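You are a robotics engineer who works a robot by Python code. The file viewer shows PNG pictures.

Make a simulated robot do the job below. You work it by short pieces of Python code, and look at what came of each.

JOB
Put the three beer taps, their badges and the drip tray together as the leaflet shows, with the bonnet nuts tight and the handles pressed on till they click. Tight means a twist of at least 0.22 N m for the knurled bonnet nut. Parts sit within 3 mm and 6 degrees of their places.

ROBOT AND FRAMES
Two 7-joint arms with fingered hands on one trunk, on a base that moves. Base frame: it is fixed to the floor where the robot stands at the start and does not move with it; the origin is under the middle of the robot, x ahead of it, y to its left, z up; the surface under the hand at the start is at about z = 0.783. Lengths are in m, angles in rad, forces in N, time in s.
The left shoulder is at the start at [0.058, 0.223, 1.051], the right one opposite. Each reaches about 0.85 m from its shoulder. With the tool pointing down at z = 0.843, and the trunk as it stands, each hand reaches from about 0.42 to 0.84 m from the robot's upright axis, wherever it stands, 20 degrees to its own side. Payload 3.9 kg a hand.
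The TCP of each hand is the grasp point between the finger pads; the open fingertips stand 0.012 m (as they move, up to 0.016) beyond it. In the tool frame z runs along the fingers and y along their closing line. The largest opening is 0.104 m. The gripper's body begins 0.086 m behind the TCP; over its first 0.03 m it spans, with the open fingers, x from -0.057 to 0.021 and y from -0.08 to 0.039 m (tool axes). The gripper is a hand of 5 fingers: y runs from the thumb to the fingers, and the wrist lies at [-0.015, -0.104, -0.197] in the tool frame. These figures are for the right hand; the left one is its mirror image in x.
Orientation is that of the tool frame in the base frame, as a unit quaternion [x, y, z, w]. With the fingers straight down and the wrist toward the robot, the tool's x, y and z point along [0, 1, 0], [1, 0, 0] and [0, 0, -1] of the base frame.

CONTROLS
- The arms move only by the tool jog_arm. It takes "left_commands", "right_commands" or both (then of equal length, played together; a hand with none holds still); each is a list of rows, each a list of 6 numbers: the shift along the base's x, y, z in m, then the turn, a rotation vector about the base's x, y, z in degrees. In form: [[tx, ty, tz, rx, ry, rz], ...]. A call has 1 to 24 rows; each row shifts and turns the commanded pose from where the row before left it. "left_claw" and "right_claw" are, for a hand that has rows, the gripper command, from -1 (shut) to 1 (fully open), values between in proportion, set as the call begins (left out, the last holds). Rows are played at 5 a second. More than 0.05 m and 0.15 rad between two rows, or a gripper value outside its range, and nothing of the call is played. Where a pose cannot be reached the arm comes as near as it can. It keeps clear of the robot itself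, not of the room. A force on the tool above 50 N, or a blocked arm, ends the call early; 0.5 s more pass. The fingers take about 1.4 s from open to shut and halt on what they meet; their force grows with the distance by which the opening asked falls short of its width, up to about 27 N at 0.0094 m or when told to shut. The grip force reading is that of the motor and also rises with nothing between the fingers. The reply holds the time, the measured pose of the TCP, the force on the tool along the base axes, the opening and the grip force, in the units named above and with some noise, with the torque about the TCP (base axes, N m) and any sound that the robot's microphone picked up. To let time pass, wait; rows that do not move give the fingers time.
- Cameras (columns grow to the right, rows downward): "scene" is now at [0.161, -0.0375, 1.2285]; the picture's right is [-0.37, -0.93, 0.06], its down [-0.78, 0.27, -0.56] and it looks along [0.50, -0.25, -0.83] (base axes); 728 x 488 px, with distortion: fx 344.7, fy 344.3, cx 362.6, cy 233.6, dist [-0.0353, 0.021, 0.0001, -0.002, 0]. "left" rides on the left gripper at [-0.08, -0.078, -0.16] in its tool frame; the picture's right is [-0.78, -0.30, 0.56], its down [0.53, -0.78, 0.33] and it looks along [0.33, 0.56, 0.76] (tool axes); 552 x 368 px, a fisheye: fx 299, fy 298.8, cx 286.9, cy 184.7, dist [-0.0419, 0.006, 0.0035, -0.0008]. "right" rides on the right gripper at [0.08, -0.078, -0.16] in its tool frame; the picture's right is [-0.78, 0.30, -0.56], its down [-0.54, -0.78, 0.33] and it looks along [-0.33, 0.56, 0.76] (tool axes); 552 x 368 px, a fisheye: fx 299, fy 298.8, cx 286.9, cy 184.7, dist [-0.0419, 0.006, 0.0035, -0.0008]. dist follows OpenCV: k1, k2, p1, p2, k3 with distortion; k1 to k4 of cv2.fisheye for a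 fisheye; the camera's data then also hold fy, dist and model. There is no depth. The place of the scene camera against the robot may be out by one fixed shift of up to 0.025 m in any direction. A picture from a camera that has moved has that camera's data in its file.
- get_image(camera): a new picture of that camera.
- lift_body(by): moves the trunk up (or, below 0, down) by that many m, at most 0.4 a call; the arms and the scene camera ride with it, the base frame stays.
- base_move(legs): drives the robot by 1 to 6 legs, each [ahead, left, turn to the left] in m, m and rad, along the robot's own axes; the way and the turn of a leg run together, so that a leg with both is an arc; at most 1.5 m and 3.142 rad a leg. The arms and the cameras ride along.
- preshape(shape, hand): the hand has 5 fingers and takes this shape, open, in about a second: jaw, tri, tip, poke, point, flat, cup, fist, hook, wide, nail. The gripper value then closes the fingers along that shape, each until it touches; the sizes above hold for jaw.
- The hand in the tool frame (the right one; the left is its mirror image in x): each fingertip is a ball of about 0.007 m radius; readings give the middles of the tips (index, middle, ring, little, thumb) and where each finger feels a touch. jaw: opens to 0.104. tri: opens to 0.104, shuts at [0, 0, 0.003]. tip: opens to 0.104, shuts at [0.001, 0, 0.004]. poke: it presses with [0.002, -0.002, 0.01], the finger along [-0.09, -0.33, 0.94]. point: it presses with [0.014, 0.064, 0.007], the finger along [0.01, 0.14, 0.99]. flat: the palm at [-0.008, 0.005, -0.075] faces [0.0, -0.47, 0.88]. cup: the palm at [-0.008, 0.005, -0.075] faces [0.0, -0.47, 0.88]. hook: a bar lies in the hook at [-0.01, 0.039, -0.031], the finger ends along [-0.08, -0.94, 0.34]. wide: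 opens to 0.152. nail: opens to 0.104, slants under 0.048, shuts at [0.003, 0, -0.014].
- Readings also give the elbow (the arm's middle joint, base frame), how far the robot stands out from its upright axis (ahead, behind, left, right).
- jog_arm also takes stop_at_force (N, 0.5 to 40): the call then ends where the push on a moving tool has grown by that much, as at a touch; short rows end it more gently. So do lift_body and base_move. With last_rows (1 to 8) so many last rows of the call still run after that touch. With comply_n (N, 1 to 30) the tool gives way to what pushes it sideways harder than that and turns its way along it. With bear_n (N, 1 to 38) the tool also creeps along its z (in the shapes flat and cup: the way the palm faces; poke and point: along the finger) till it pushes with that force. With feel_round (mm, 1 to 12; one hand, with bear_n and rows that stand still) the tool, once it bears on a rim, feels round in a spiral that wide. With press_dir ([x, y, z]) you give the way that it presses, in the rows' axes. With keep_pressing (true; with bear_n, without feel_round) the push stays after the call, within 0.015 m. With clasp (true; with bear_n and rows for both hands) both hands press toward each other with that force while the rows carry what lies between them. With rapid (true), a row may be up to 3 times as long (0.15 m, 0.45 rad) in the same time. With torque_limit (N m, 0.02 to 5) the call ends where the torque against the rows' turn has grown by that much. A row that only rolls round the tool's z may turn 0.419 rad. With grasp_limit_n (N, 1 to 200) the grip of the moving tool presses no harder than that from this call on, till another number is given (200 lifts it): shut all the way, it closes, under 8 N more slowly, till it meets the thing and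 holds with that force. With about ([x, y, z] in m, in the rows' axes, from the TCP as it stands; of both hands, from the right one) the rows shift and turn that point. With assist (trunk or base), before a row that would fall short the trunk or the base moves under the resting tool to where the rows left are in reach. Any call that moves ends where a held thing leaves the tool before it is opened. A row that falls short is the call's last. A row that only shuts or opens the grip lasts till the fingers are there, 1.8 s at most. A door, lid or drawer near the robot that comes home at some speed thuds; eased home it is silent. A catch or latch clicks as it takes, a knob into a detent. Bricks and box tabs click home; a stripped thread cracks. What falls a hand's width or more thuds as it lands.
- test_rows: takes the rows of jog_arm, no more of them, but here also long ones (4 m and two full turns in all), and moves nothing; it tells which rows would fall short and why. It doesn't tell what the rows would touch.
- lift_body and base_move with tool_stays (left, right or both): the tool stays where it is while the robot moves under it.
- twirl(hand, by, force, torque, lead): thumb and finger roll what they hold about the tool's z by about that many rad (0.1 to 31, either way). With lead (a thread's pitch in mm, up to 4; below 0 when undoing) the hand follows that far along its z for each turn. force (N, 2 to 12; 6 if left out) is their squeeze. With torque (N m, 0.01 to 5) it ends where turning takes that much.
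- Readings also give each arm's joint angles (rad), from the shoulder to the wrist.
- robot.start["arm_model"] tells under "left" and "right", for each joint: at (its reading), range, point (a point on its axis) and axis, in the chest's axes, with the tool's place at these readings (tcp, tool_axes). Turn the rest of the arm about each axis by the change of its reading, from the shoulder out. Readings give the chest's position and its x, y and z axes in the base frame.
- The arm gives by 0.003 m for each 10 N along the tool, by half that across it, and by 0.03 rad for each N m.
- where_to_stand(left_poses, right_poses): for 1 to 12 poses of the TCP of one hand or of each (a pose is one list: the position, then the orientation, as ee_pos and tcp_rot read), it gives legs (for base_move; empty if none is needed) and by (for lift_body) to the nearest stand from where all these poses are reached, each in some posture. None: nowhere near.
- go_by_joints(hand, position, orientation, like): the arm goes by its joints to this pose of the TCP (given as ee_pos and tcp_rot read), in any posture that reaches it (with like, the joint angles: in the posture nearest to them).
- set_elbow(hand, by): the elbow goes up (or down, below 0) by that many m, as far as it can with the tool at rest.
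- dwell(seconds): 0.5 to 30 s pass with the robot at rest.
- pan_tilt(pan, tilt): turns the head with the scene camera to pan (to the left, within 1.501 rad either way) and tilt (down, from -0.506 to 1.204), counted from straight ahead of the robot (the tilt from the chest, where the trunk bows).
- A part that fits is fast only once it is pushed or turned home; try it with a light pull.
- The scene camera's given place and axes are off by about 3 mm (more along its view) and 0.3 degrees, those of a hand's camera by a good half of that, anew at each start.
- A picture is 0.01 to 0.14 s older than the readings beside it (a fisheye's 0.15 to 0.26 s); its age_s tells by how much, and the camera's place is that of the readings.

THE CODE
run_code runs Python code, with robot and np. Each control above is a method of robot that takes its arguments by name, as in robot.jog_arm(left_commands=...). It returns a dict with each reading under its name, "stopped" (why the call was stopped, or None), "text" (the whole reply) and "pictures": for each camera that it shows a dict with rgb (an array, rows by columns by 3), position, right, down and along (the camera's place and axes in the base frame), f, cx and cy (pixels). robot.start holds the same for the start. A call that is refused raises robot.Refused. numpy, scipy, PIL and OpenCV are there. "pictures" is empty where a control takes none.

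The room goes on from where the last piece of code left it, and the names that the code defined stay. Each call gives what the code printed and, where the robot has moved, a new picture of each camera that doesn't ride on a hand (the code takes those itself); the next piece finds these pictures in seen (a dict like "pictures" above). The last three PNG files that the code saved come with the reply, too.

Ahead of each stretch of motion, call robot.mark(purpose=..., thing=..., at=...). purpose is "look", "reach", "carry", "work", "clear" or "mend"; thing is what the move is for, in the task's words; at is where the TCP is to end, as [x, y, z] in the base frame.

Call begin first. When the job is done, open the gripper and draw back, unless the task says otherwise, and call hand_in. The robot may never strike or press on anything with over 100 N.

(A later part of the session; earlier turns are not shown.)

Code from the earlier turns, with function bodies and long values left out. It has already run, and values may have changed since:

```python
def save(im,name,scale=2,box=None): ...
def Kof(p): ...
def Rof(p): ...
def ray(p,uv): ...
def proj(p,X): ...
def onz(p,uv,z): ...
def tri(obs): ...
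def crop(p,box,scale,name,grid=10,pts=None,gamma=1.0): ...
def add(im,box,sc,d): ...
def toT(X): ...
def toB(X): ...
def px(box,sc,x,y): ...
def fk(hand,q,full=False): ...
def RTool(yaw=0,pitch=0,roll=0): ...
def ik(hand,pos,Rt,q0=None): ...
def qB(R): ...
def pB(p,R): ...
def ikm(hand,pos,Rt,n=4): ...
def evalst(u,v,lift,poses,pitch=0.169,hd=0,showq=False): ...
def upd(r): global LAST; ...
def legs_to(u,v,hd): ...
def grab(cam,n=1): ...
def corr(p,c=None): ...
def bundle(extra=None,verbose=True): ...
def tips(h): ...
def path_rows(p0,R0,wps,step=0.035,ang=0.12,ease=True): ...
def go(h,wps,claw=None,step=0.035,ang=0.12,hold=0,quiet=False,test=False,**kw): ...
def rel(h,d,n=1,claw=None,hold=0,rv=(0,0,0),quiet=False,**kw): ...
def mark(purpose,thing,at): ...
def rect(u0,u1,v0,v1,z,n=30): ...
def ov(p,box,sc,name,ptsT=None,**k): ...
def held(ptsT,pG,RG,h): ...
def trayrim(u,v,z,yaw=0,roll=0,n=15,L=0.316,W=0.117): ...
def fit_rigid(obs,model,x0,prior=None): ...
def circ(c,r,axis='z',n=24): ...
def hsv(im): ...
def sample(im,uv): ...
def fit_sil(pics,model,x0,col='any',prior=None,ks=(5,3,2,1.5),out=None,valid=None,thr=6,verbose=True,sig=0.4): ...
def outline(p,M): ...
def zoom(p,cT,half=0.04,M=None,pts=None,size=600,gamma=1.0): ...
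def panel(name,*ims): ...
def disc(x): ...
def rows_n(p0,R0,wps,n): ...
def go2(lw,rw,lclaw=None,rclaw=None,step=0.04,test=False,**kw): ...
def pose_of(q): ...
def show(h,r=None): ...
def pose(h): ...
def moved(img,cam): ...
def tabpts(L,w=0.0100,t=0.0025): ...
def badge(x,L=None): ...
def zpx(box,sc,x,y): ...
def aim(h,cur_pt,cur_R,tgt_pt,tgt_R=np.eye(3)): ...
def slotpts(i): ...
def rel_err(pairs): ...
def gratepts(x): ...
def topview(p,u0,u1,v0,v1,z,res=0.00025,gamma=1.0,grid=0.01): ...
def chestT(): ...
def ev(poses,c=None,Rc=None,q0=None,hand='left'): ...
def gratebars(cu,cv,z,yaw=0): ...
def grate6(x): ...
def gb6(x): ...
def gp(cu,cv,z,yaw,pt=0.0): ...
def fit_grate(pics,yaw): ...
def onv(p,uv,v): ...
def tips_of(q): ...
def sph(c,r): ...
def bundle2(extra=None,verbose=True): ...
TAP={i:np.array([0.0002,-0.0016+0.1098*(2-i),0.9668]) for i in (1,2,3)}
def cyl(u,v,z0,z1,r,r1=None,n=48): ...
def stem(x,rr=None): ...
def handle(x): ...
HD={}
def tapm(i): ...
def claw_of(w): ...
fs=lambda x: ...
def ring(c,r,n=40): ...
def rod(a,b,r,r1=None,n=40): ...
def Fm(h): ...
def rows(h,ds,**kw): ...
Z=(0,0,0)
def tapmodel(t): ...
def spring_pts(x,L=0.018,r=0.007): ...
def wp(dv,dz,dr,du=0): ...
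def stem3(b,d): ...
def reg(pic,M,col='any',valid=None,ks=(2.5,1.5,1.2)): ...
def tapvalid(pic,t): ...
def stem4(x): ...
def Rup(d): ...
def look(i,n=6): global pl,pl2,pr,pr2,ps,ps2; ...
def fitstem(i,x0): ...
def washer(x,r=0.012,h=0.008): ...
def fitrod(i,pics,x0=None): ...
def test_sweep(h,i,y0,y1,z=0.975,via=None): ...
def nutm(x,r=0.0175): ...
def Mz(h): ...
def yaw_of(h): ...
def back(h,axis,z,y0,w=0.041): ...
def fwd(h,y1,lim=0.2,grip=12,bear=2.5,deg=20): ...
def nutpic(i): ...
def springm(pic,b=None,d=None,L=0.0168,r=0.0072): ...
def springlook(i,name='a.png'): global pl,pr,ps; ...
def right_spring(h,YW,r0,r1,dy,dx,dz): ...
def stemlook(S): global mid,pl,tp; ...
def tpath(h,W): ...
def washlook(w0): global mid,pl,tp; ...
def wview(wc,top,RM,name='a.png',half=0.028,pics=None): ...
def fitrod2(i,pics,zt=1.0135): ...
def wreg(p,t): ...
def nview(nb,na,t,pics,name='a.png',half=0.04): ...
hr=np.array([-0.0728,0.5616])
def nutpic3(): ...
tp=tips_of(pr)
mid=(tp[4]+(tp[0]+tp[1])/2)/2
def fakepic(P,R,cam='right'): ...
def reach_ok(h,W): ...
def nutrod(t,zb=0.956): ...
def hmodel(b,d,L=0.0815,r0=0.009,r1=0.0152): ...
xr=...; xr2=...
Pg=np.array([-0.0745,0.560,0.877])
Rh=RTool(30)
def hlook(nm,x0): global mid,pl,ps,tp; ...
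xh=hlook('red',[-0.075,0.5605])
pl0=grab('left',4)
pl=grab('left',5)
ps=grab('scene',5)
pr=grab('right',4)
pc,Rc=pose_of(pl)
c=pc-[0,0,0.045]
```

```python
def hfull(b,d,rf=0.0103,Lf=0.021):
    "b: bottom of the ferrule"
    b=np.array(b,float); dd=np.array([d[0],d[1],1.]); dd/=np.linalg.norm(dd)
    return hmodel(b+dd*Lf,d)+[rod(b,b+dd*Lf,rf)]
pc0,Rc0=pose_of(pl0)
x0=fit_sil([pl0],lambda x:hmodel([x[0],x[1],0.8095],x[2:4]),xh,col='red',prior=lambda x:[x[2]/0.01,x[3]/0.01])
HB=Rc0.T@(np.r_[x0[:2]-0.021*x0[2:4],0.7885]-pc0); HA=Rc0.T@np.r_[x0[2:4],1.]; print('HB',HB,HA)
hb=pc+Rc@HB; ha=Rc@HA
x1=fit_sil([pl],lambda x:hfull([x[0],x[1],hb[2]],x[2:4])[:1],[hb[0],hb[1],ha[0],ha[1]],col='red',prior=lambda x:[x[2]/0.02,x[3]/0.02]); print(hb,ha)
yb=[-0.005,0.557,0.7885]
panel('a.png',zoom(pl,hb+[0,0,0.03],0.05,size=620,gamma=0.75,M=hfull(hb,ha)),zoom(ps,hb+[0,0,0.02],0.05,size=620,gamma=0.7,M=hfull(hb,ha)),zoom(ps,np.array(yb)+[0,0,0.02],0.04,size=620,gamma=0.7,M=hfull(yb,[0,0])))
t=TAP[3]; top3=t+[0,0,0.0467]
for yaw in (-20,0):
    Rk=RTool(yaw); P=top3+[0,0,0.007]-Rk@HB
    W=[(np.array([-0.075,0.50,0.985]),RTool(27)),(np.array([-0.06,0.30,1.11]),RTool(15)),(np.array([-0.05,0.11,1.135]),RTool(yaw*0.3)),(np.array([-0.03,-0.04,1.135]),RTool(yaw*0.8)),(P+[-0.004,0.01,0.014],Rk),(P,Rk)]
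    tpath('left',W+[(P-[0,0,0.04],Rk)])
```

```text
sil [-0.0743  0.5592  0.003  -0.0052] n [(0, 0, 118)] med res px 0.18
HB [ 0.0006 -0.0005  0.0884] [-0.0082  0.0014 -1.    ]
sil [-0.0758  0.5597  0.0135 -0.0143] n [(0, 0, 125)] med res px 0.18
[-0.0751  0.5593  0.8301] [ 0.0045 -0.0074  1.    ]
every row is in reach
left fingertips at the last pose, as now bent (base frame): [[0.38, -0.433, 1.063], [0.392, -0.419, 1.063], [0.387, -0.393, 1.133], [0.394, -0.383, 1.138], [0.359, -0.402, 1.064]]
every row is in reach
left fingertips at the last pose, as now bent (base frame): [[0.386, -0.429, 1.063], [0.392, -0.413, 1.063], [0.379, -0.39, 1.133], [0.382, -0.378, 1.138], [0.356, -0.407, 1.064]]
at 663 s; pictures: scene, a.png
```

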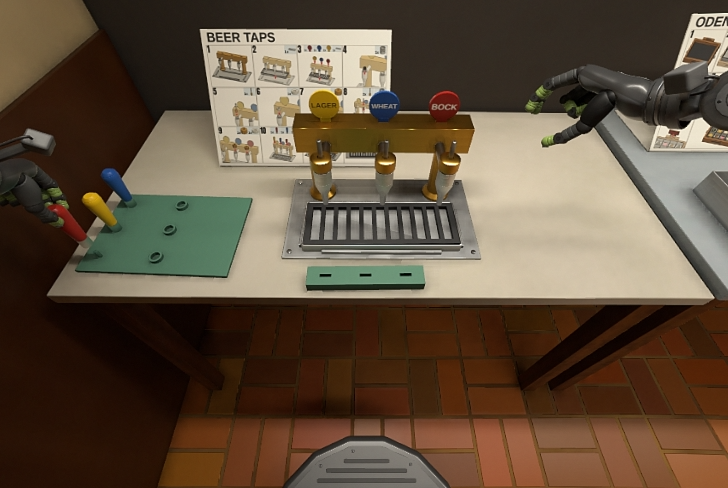

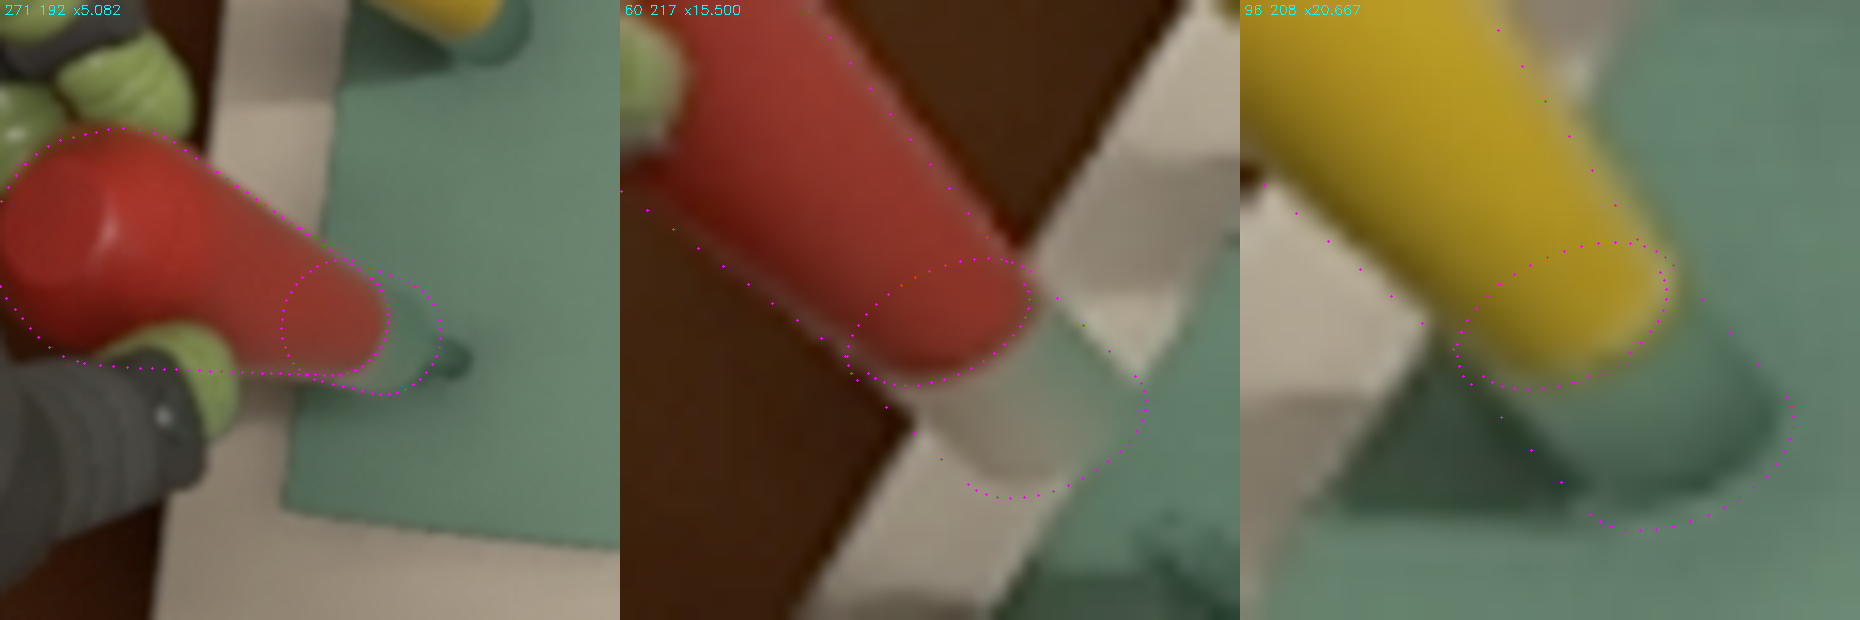

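```python
yaw=-12; Rk=RTool(yaw); HB=np.array([0.0006,-0.0007,0.088]); P=top3+[0,0,0.007]-Rk@HB
W=[(np.array([-0.075,0.50,0.985]),RTool(27)),(np.array([-0.06,0.30,1.11]),RTool(15)),(np.array([-0.05,0.11,1.135]),RTool(2)),(np.array([-0.03,-0.04,1.135]),RTool(-9)),(P+[-0.004,0.01,0.014],Rk),(P,Rk)]
r=go('left',W,step=0.038,hold=2)
def hview(nm,i,name='a.png'):
    global pl,pr,ps,hb,ha
    t=TAP[i]; pl=grab('left',6); pr=grab('right',6); ps=grab('scene',6)
    pc,Rc=pose_of(pl); hb=pc+Rc@HB; ha=Rc@HA; print('by pose',hb,ha)
    M=hfull(hb,ha,rf=0.0098)+nutrod(t,0.957)
    panel(name,*[zoom(p,t+[0,0,0.045],0.045,size=640,gamma=0.75,M=M) for p in (pl,pr,ps)])
hview('red',3)
panel('b.png',*[zoom(p,t+[0,0,0.045],0.045,size=640,gamma=0.75) for p in (pl,pr,ps)])
```

```text
left t668.8 pos [ 0.0016 -0.1115  1.1071] (rd [-0.5  0.6 -0.4] ) ypr [-11.7   0.2  -0. ] F [ 0.9 -0.1 -0.6] M [-0.01 -0.    0.  ] w 0.0201 gf 16.1 elb [-0.24  0.2   1.26] q [ 1.9  -0.09 -1.54  1.06 -1.86  1.34 -2.15] 
   | left_mean force: [-0.21, 0.12, -0.73]
   | left_touch: [[-0.007, 0.0144, 0.0035], [0.0067, 0.0129, 0.0039], -, -, [-0.0008, -0.0141, 0.0031]]
by pose [ 0.0018 -0.1115  1.0195] [-0.0044 -0.0067  1.    ]
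at 669 s; pictures: scene, a.png, b.png
```

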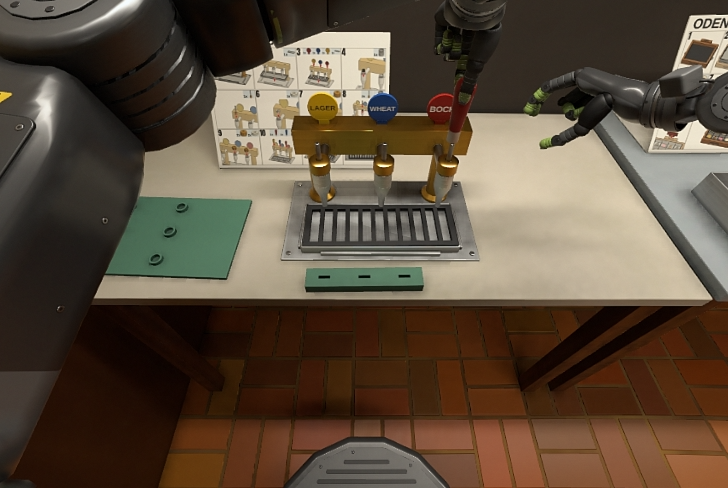

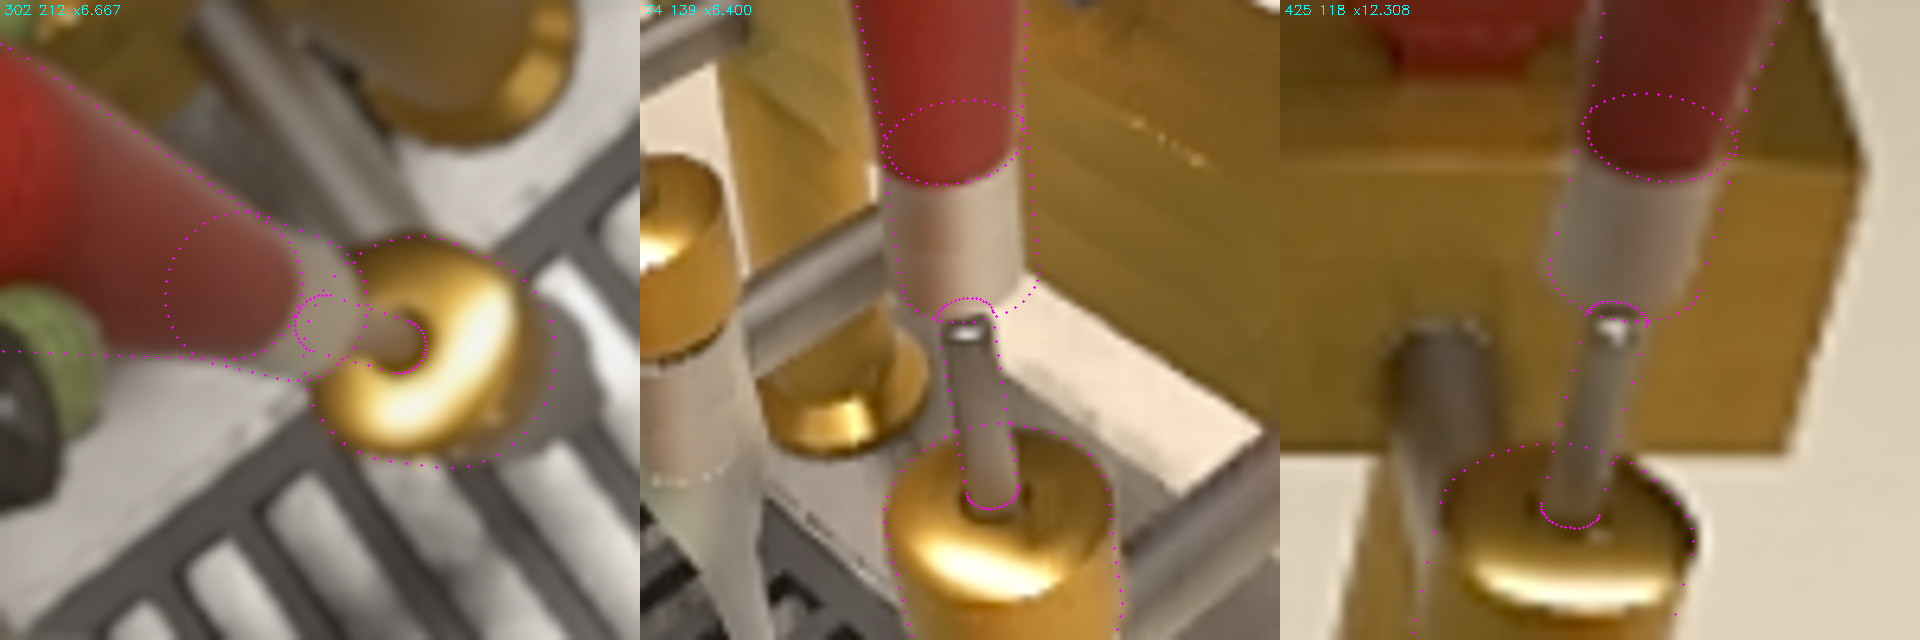

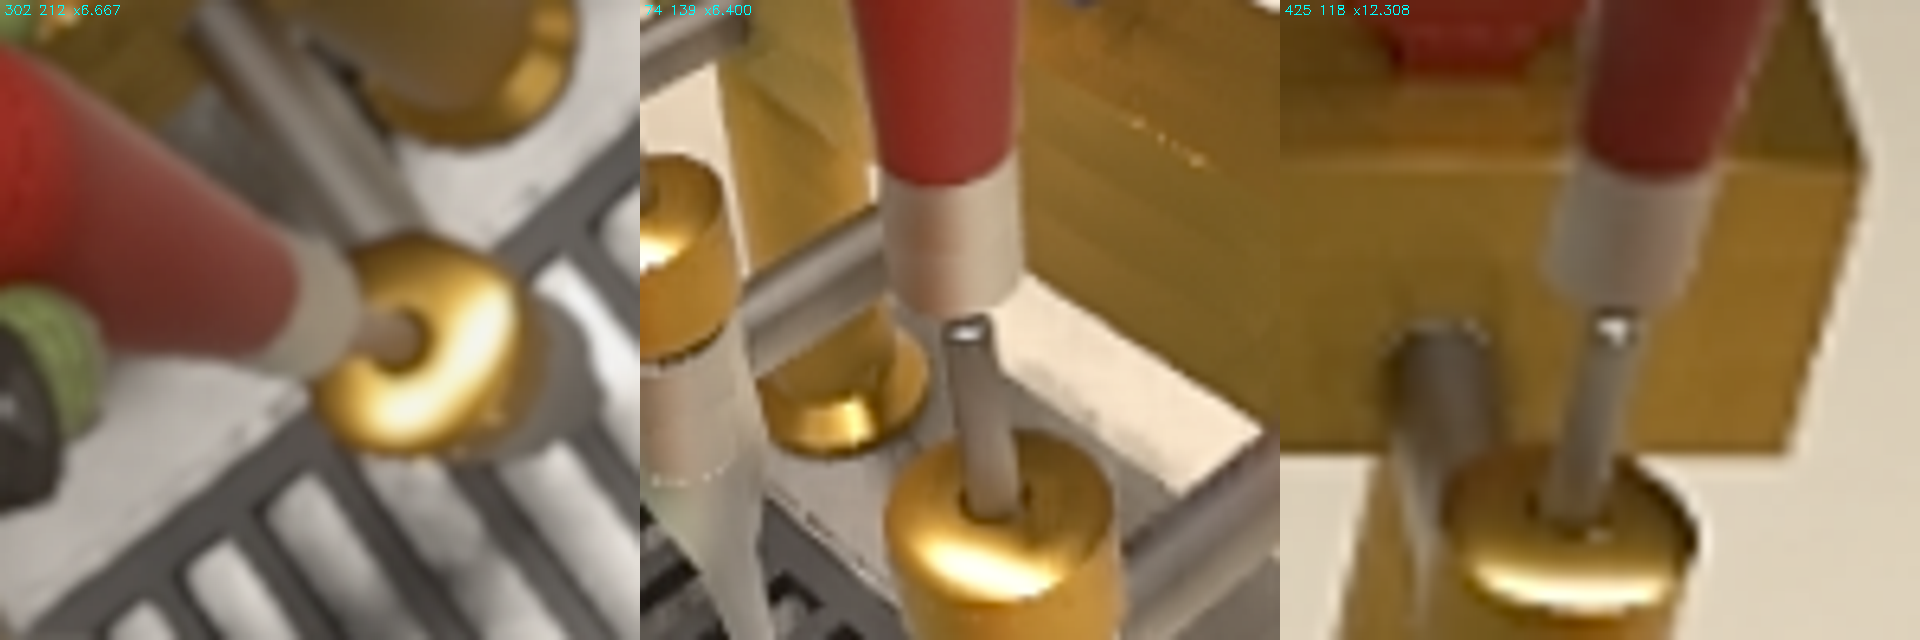

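```python
z0=pose('left')[0][2]
r=rows('left',[(-0.0009,-0.0007,-0.003)]+[(0,0,-0.003)]*10,stop_at_force=4)
print('down',z0-pose('left')[0][2])
hview('red',3)
```

```text
left t671.6 pos [-0.0002 -0.1133  1.0799] (rd [-0.1 -0.5 -0.6] ) ypr [-11.4   0.1  -0. ] F [0.9 0.5 0. ] M [-0.03 -0.03  0.01] w 0.0201 gf 15.7 elb [-0.23  0.2   1.24] q [ 1.87 -0.08 -1.57  1.1  -1.89  1.31 -2.1 ] STOP: stopped in row 11 (left hand): the force on the tool changed by as much as was asked; the commanded pose now lies on the row's line, as far along as the tool got
   | left_touch: [[-0.0067, 0.0132, 0.0039], [0.0076, 0.013, 0.0041], -, -, [0.0004, -0.0147, 0.0025]]
   | heard: snap
   | stopped in row 11 (left hand): the force on the tool changed by as much as was asked; the commanded pose now lies on the row's line, as far along as the tool got
   Fm(T) [0.88 0.48 0.  ]
down 0.02714766818792569
by pose [-0.0005 -0.1122  0.9926] [-0.002  -0.0071  1.    ]
at 672 s; pictures: scene, a.png
```

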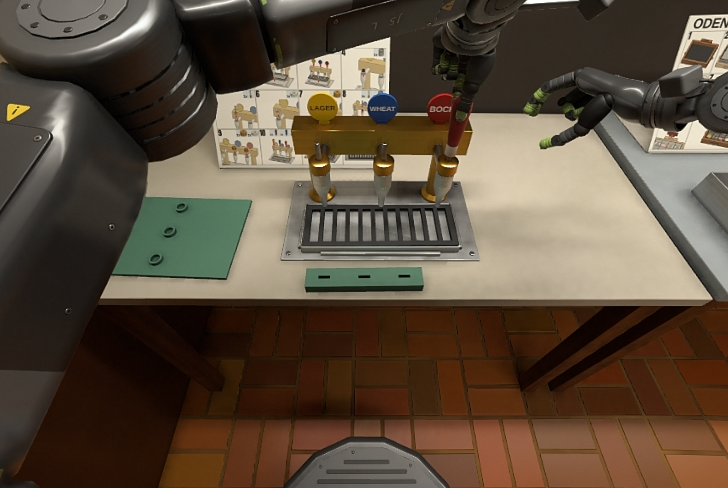

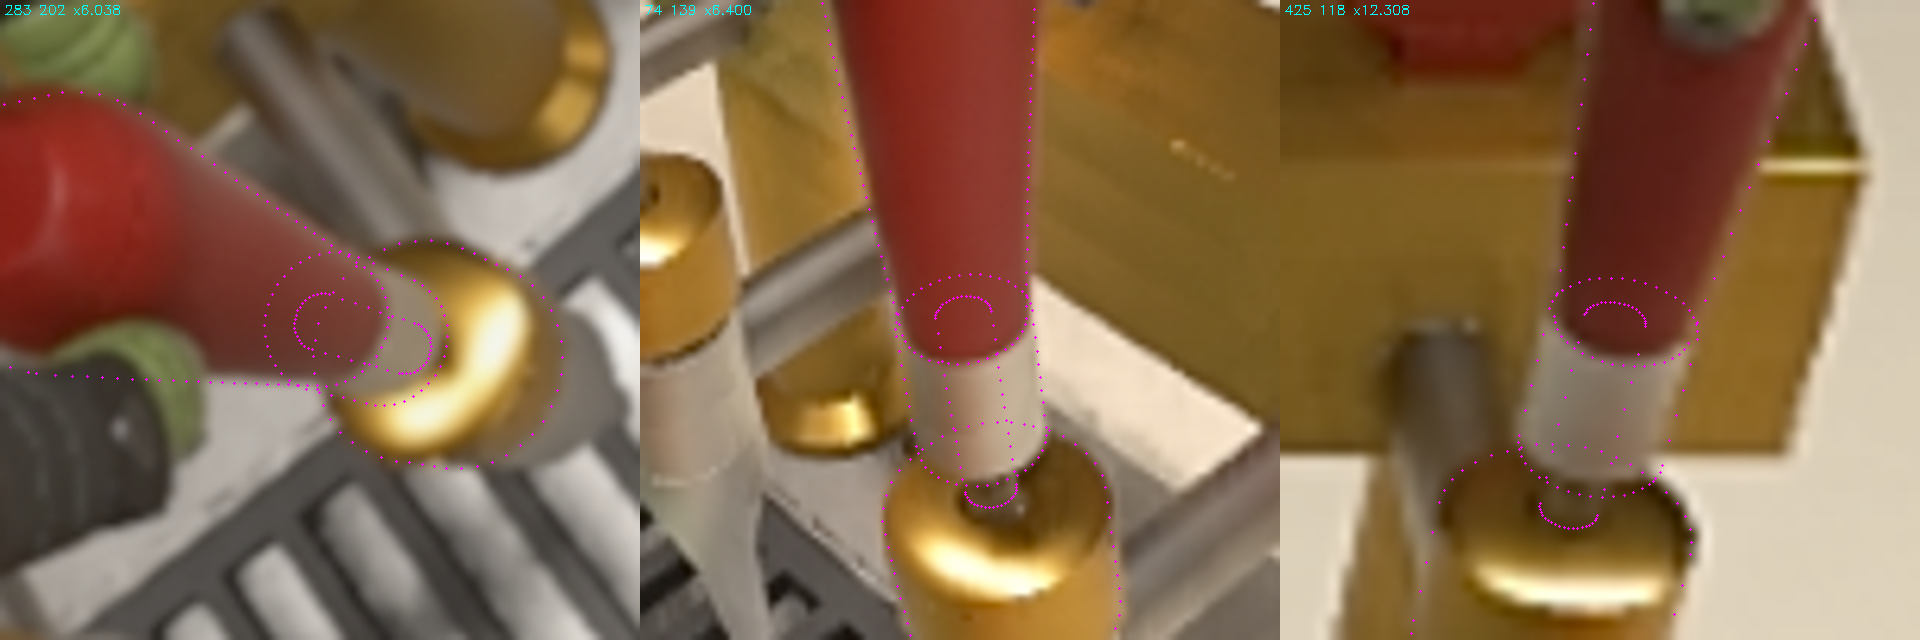

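```python
mark('work','red handle',pose('left')[0]-[0,0,0.002])
z1=pose('left')[0][2]
r=rows('left',[(0,0,-0.001)]*5,stop_at_force=8); z2=pose('left')[0][2]; f2=Fm('left')[2]
a0=zoom(grab('right',5),t+[0,0,0.035],0.03,size=560,gamma=0.75)
r=rows('left',[(0,0,0.0012)]*7,stop_at_force=max(3,f2+4.0)); z3=pose('left')[0][2]
a1=zoom(grab('right',5),t+[0,0,0.035],0.03,size=560,gamma=0.75)
print(z1,z2,z3)
panel('a.png',zoom(pr,t+[0,0,0.035],0.03,size=560,gamma=0.75),a0,a1)
```

```text
left t672.8 pos [ 0.0005 -0.1134  1.0796] (rd [-0.3  0.4 -0.6] ) ypr [-11.5   0.4  -0.1] F [ 0.7 -0.   6.3] M [ 0.01 -0.04  0.02] w 0.0203 gf 15.9 elb [-0.23  0.2   1.24] q [ 1.86 -0.08 -1.57  1.1  -1.9   1.31 -2.1 ] 
   | left_touch: [[-0.0065, 0.0132, 0.0044], [0.0067, 0.0125, 0.0042], -, -, [-0.0007, -0.014, 0.0017]]
   Fm(T) [ 0.67 -0.04  6.3 ]
left t674.6 pos [-0.0006 -0.113   1.0831] (rd [ 0.4 -0.2 -0.6] ) ypr [-11.6   0.2   0.1] F [ 0.1 -0.9 -2.1] M [-0.02 -0.04  0.01] w 0.0202 gf 15.5 elb [-0.23  0.2   1.25] q [ 1.87 -0.08 -1.56  1.1  -1.89  1.32 -2.1 ] 
   | left_touch: [[-0.0068, 0.0133, 0.0048], [0.0068, 0.0122, 0.004], -, -, [0.0007, -0.0132, 0.0026]]
   Fm(T) [ 0.07 -0.95 -2.1 ]
1.0799410304633383 1.0795796577730548 1.0831220457610433
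at 675 s; pictures: scene, a.png
```

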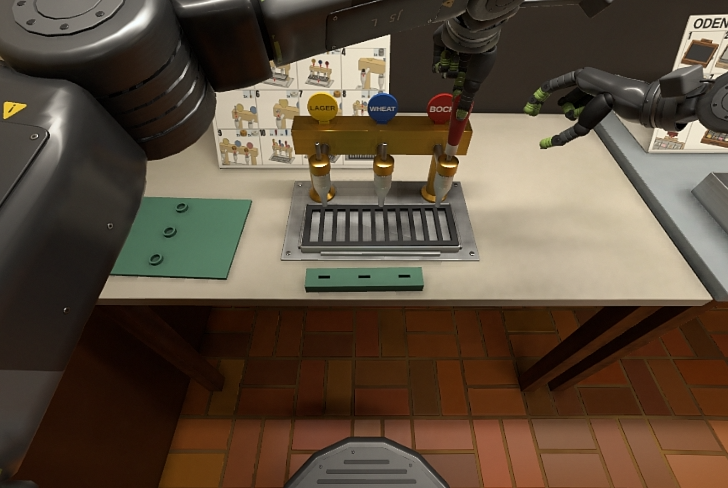

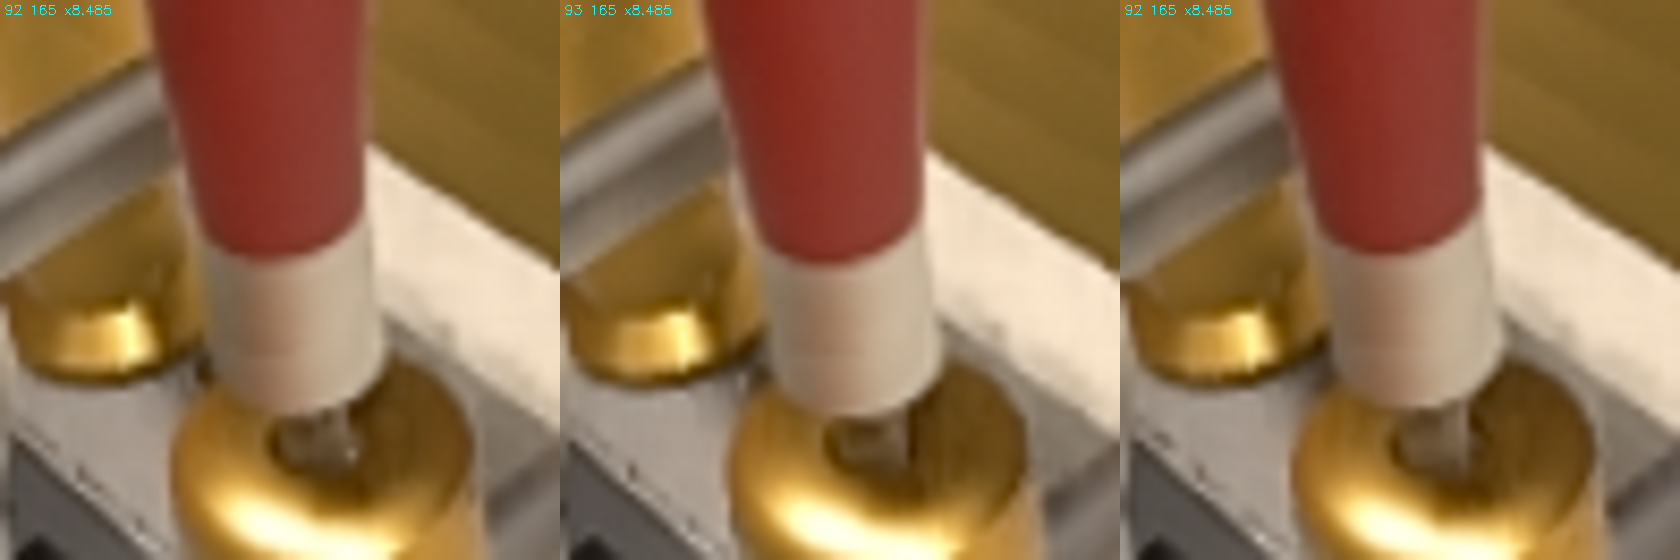

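```python
r=rows('left',[(0,0,0.001)]*3+[Z,Z],stop_at_force=3.5); z4=pose('left')[0][2]
a2=zoom(grab('right',5),t+[0,0,0.035],0.03,size=560,gamma=0.75)
panel('a.png',a0,a1,a2)
```

```text
left t675.8 pos [ 0.0002 -0.1121  1.0834] (rd [ 0.3  0.5 -1.3] ) ypr [-11.6   0.2   0. ] F [ 0.6  0.1 -3.8] M [ 0.02 -0.03  0.02] w 0.0202 gf 16.5 elb [-0.23  0.2   1.25] q [ 1.87 -0.08 -1.56  1.1  -1.89  1.32 -2.1 ] STOP: stopped in row 4 (left hand): the force on the tool changed by as much as was asked; the commanded pose now lies on the row's line, as far along as the tool got
   | left_touch: [[-0.0068, 0.0134, 0.004], [0.0077, 0.0123, 0.004], -, -, [-0.0001, -0.0144, 0.0038]]
   | stopped in row 4 (left hand): the force on the tool changed by as much as was asked; the commanded pose now lies on the row's line, as far along as the tool got
   Fm(T) [ 0.59  0.14 -3.8 ]
at 676 s; pictures: scene, a.png
```

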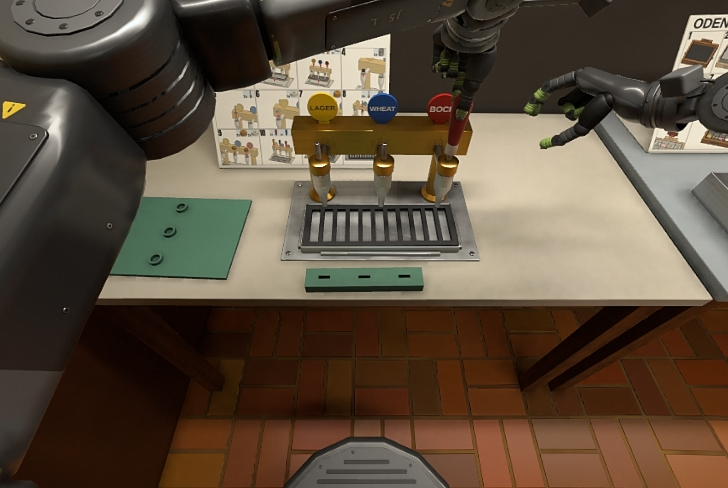

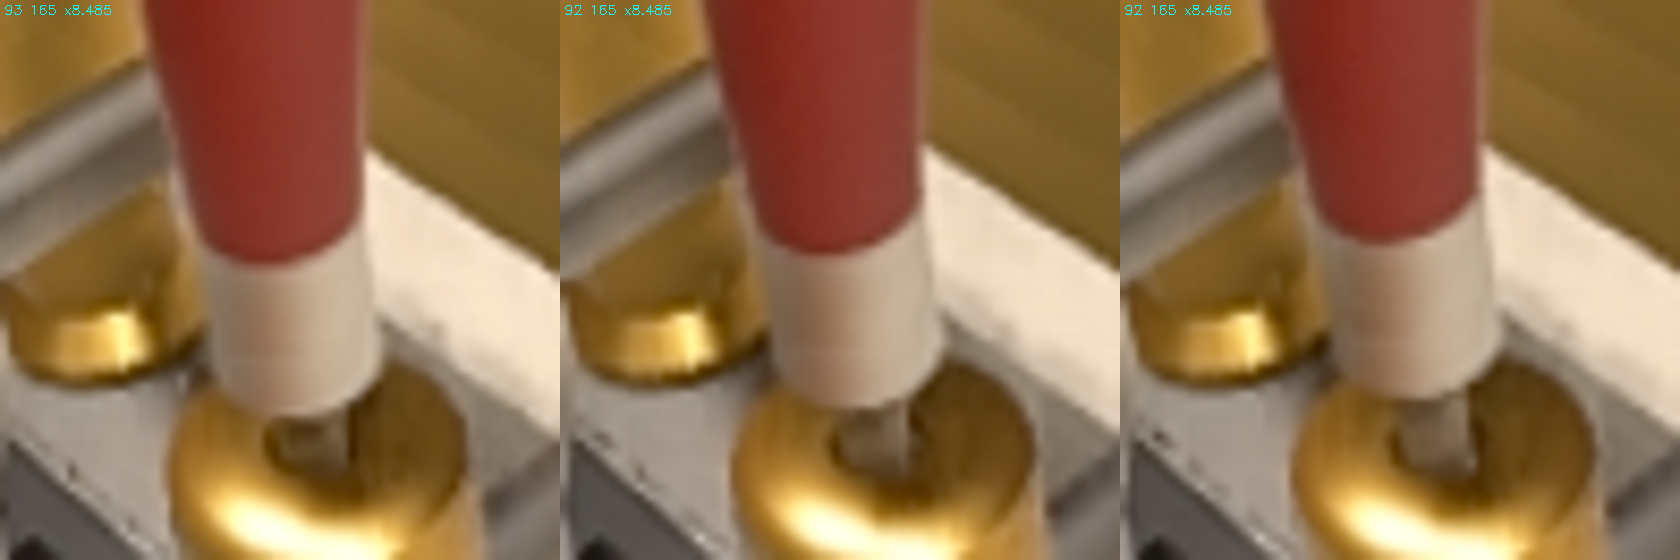

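```python
r=rows('left',[(0,0,-0.0015)]*9,stop_at_force=14); z5=pose('left')[0][2]
a3=zoom(grab('right',5),t+[0,0,0.035],0.03,size=560,gamma=0.75)
panel('a.png',a0,a2,a3)
```

```text
left t678.5 pos [ 0.0001 -0.1137  1.0796] (rd [ 0.1  0.7 -0.7] ) ypr [-11.7  -0.    0.1] F [ 0.6 -0.1  3.3] M [0.03 0.01 0.01] w 0.0207 gf 15.5 elb [-0.23  0.2   1.24] q [ 1.87 -0.08 -1.57  1.1  -1.89  1.31 -2.1 ] STOP: stopped in row 9 (left hand): the force on the tool changed by as much as was asked; the commanded pose now lies on the row's line, as far along as the tool got
   | left_touch: [[-0.0064, 0.0124, 0.0024], [0.0067, 0.0135, 0.0035], -, -, [0.0005, -0.0154, 0.0013]]
   | stopped in row 9 (left hand): the force on the tool changed by as much as was asked; the commanded pose now lies on the row's line, as far along as the tool got
   Fm(T) [ 0.58 -0.08  3.3 ]
at 679 s; pictures: scene, a.png
```

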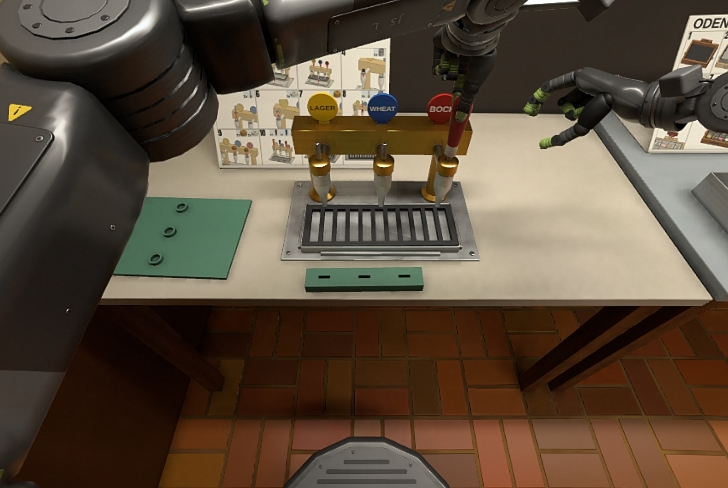

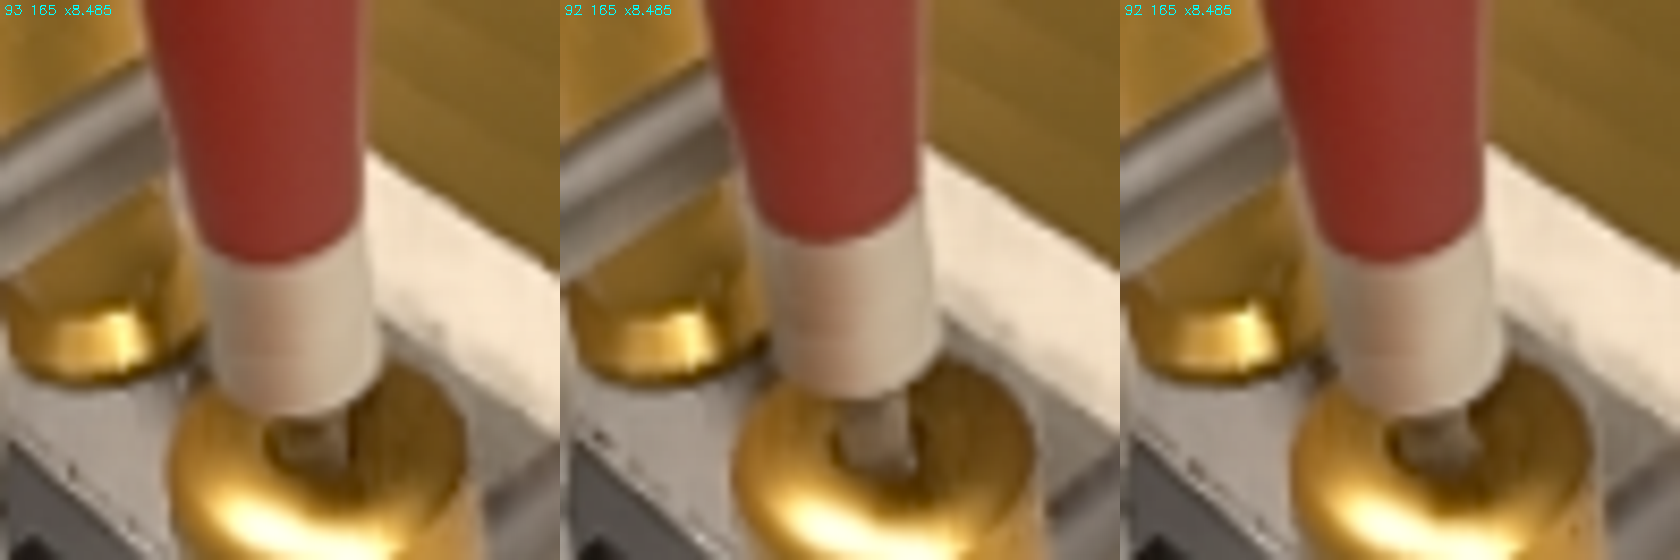

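```python
mark('clear','red handle',[-0.005,-0.105,1.135])
r=rows('left',[Z,Z,Z,(0,0,0.015),(0,0,0.025),(-0.005,0.008,0.015)],claw=claw_of(0.047))
a0=zoom(grab('right',5),t+[0,0,0.06],0.08,size=600,gamma=0.75)
hbp=np.array([0.065,0.5545]); Rh=RTool(30)
Pg=np.r_[hbp,0.877]; Ph=Pg+[-0.002,-0.004,0.045]
W=[(np.array([-0.03,0.0,1.135]),RTool(-4)),(np.array([-0.02,0.2,1.10]),RTool(10)),(np.array([0.03,0.42,1.0]),RTool(24)),(Ph+[-0.004,-0.025,0.025],Rh),(Ph,Rh)]
tpath('left',W+[(Pg,Rh)])
panel('a.png',a0,zoom(grab('scene',4),t+[0,0,0.06],0.08,size=600,gamma=0.75))
```

```text
left t681.2 pos [-0.0051 -0.1049  1.1324] (rd [-0.3  0.5 -1.5] ) ypr [-11.7   0.2  -0. ] F [ 0.1  0.  -0.3] M [0.02 0.01 0.04] w 0.0467 gf 0.1 elb [-0.24  0.2   1.27] q [ 1.95 -0.07 -1.52  1.08 -1.83  1.38 -2.16] 
   Fm(T) [ 0.09  0.04 -0.3 ]
every row is in reach
left fingertips at the last pose, as now bent (base frame): [[0.723, 0.17, 0.873], [0.722, 0.188, 0.873], [0.682, 0.198, 0.933], [0.679, 0.209, 0.939], [0.661, 0.171, 0.874]]
at 681 s; pictures: scene, a.png
```

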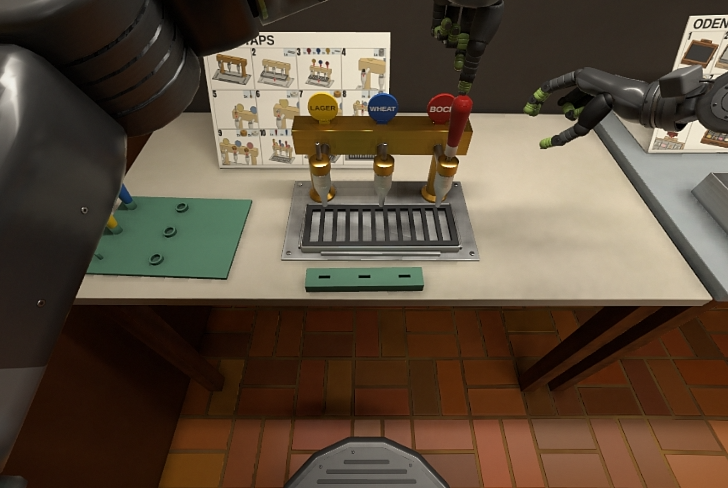

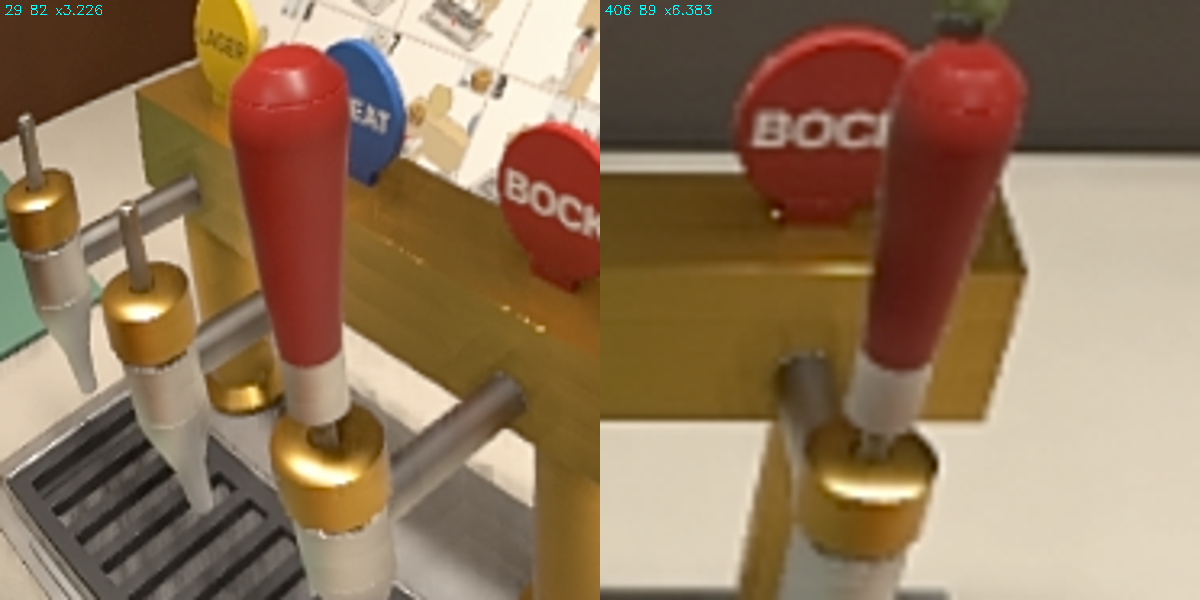

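```python
mark('reach','blue handle',Pg)
r=go('left',W,step=0.04,hold=2)
xh=hlook('blue',hbp)
assert np.linalg.norm(xh[:2]-hbp)<0.005
Pg=np.r_[xh[:2]+0.065*xh[2:4]+[0.0003,0.0003],0.877]
r=go('left',[(Pg+[0,0,0.02],Rh),(Pg,Rh)],step=0.009,hold=2,stop_at_force=3)
xh=hlook('blue',xh[:2])
```

```text
left t686.2 pos [0.0643 0.5519 0.9226] (rd [ 0.1 -0.2 -1.1] ) ypr [30.3 -0.   0.2] F [-0.4  0.5  0.5] M [ 0.01 -0.02 -0.02] w 0.0469 gf 0.0 elb [-0.33  0.5   1.15] q [ 1.59  0.93 -1.67  0.95 -1.92  0.92 -2.44] 
   | left_mean force: [0.11, 0.0, -0.12]
sil [0.0656 0.5541 0.009  0.0217] n [(0, 0, 142)] med res px 0.27
mid [0.0637 0.5514 0.9199] handle-mid [0.0025 0.0042]
left t688.8 pos [0.0655 0.5558 0.8767] (rd [-0.2  0.2 -1.1] ) ypr [29.8 -0.1  0.2] F [-0.   0.9  0.9] M [-0.01 -0.    0.01] w 0.0469 gf 0.1 elb [-0.33  0.49  1.13] q [ 1.5   0.91 -1.67  0.89 -1.91  0.83 -2.45] 
   | left_mean force: [0.04, 0.02, 0.07]
sil [ 0.066   0.5553 -0.0014  0.0076] n [(0, 0, 162)] med res px 0.34
mid [0.0651 0.5548 0.8741] handle-mid [0.0008 0.001 ]
at 689 s; pictures: scene, a.png
```

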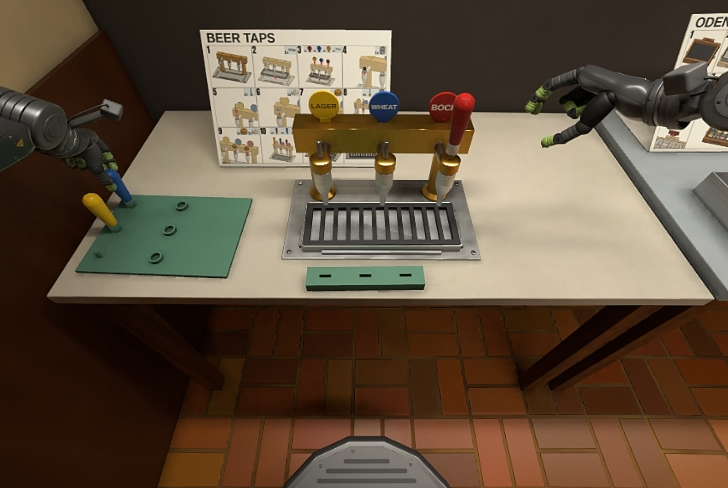

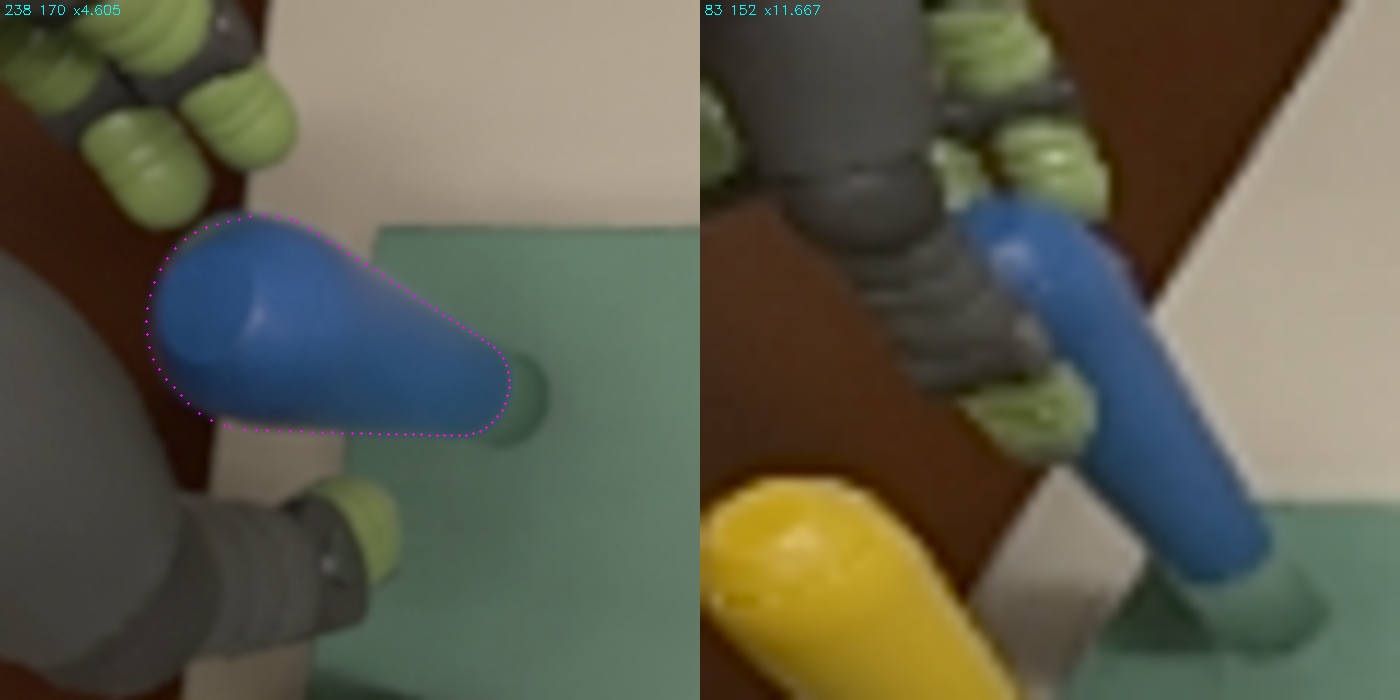

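```python
def hpick(nm,xh,i):
    global HB,HA,pl,ps
    r=rows('left',[(0.0004,0.0002,0)]+[Z]*6,claw=-1,grasp_limit_n=16)
    pl0=grab('left',5); pc0,Rc0=pose_of(pl0)
    x0=fit_sil([pl0],lambda x:hmodel([x[0],x[1],0.8095],x[2:4]),xh,col=nm,prior=lambda x:[x[2]/0.01,x[3]/0.01])
    HB=Rc0.T@(np.r_[x0[:2]-0.021*x0[2:4],0.7885]-pc0); HA=Rc0.T@np.r_[x0[2:4],1.]; print('HB',HB,HA)
    mark('carry',nm+' handle',np.r_[TAP[i][:2],1.08])
    r=rows('left',[(0,0,0.004),(0,0,0.006)]+[(0,0,0.01)]*3,stop_at_force=6)
    pl=grab('left',5); ps=grab('scene',5); pc,Rc=pose_of(pl); hb=pc+Rc@HB; ha=Rc@HA
    x1=fit_sil([pl],lambda x:hfull([x[0],x[1],hb[2]],x[2:4])[:1],[hb[0],hb[1],ha[0],ha[1]],col=nm,prior=lambda x:[x[2]/0.02,x[3]/0.02]); print(hb,ha)
    panel('a.png',zoom(pl,hb+[0,0,0.05],0.06,size=620,gamma=0.75,M=hfull(hb,ha,rf=0.0098)),zoom(ps,hb+[0,0,0.03],0.08,size=620,gamma=0.7,M=hfull(hb,ha,rf=0.0098)))
hpick('blue',xh,2)
t=TAP[2]; top=t+[0,0,0.0467]; Rk=RTool(-12); P=top+[0,0,0.0075]-Rk@HB
W=[(np.array([0.045,0.49,0.99]),RTool(27)),(np.array([-0.015,0.30,1.11]),RTool(13)),(np.array([-0.03,0.11,1.135]),RTool(-4)),(P+[-0.005,0.015,0.016],Rk),(P,Rk)]
tpath('left',W+[(P-[0,0,0.04],Rk)])
```

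```text
left t691.5 pos [0.0659 0.5548 0.8766] (rd [-0.3 -0.1 -0.5] ) ypr [29.8 -0.2  0.1] F [-0.5 -0.1 -0.2] M [ 0.04 -0.01  0.  ] w 0.0226 gf 16.3 elb [-0.33  0.49  1.13] q [ 1.5   0.9  -1.67  0.89 -1.91  0.83 -2.45] 
   | left_mean force: [0.0, -0.17, 0.05]
   | left_touch: [[-0.0069, 0.0137, 0.0035], [0.0073, 0.014, 0.0029], -, -, [-0.0005, -0.0138, 0.0016]]
   Fm(T) [ 0.07 -0.16  0.05]
sil [0.0649 0.555  0.0175 0.0138] n [(0, 0, 150)] med res px 0.34
HB [ 0.0005 -0.0012  0.0886] [ 0.0059  0.0186 -1.0001]
left t693.6 pos [0.0648 0.5552 0.9178] (rd [ 0.8 -0.6 -0.5] ) ypr [29.8 -0.1  0.3] F [ 0.4 -0.2 -0.6] M [ 0.03 -0.01  0.  ] w 0.0226 gf 15.9 elb [-0.33  0.49  1.15] q [ 1.57  0.93 -1.66  0.93 -1.91  0.91 -2.47] 
   | left_touch: [[-0.0066, 0.0142, 0.0024], [0.0072, 0.0141, 0.0032], -, -, [-0.0009, -0.0145, 0.0016]]
   Fm(T) [ 0.39 -0.16 -0.6 ]
sil [0.0614 0.5563 0.0284 0.0063] n [(0, 0, 157)] med res px 0.23
[0.0623 0.5559 0.8297] [0.0173 0.0105 1.    ]
every row is in reach
left fingertips at the last pose, as now bent (base frame): [[0.427, -0.331, 1.064], [0.437, -0.317, 1.064], [0.429, -0.291, 1.134], [0.435, -0.28, 1.139], [0.402, -0.303, 1.065]]
at 694 s; pictures: scene, a.png
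```

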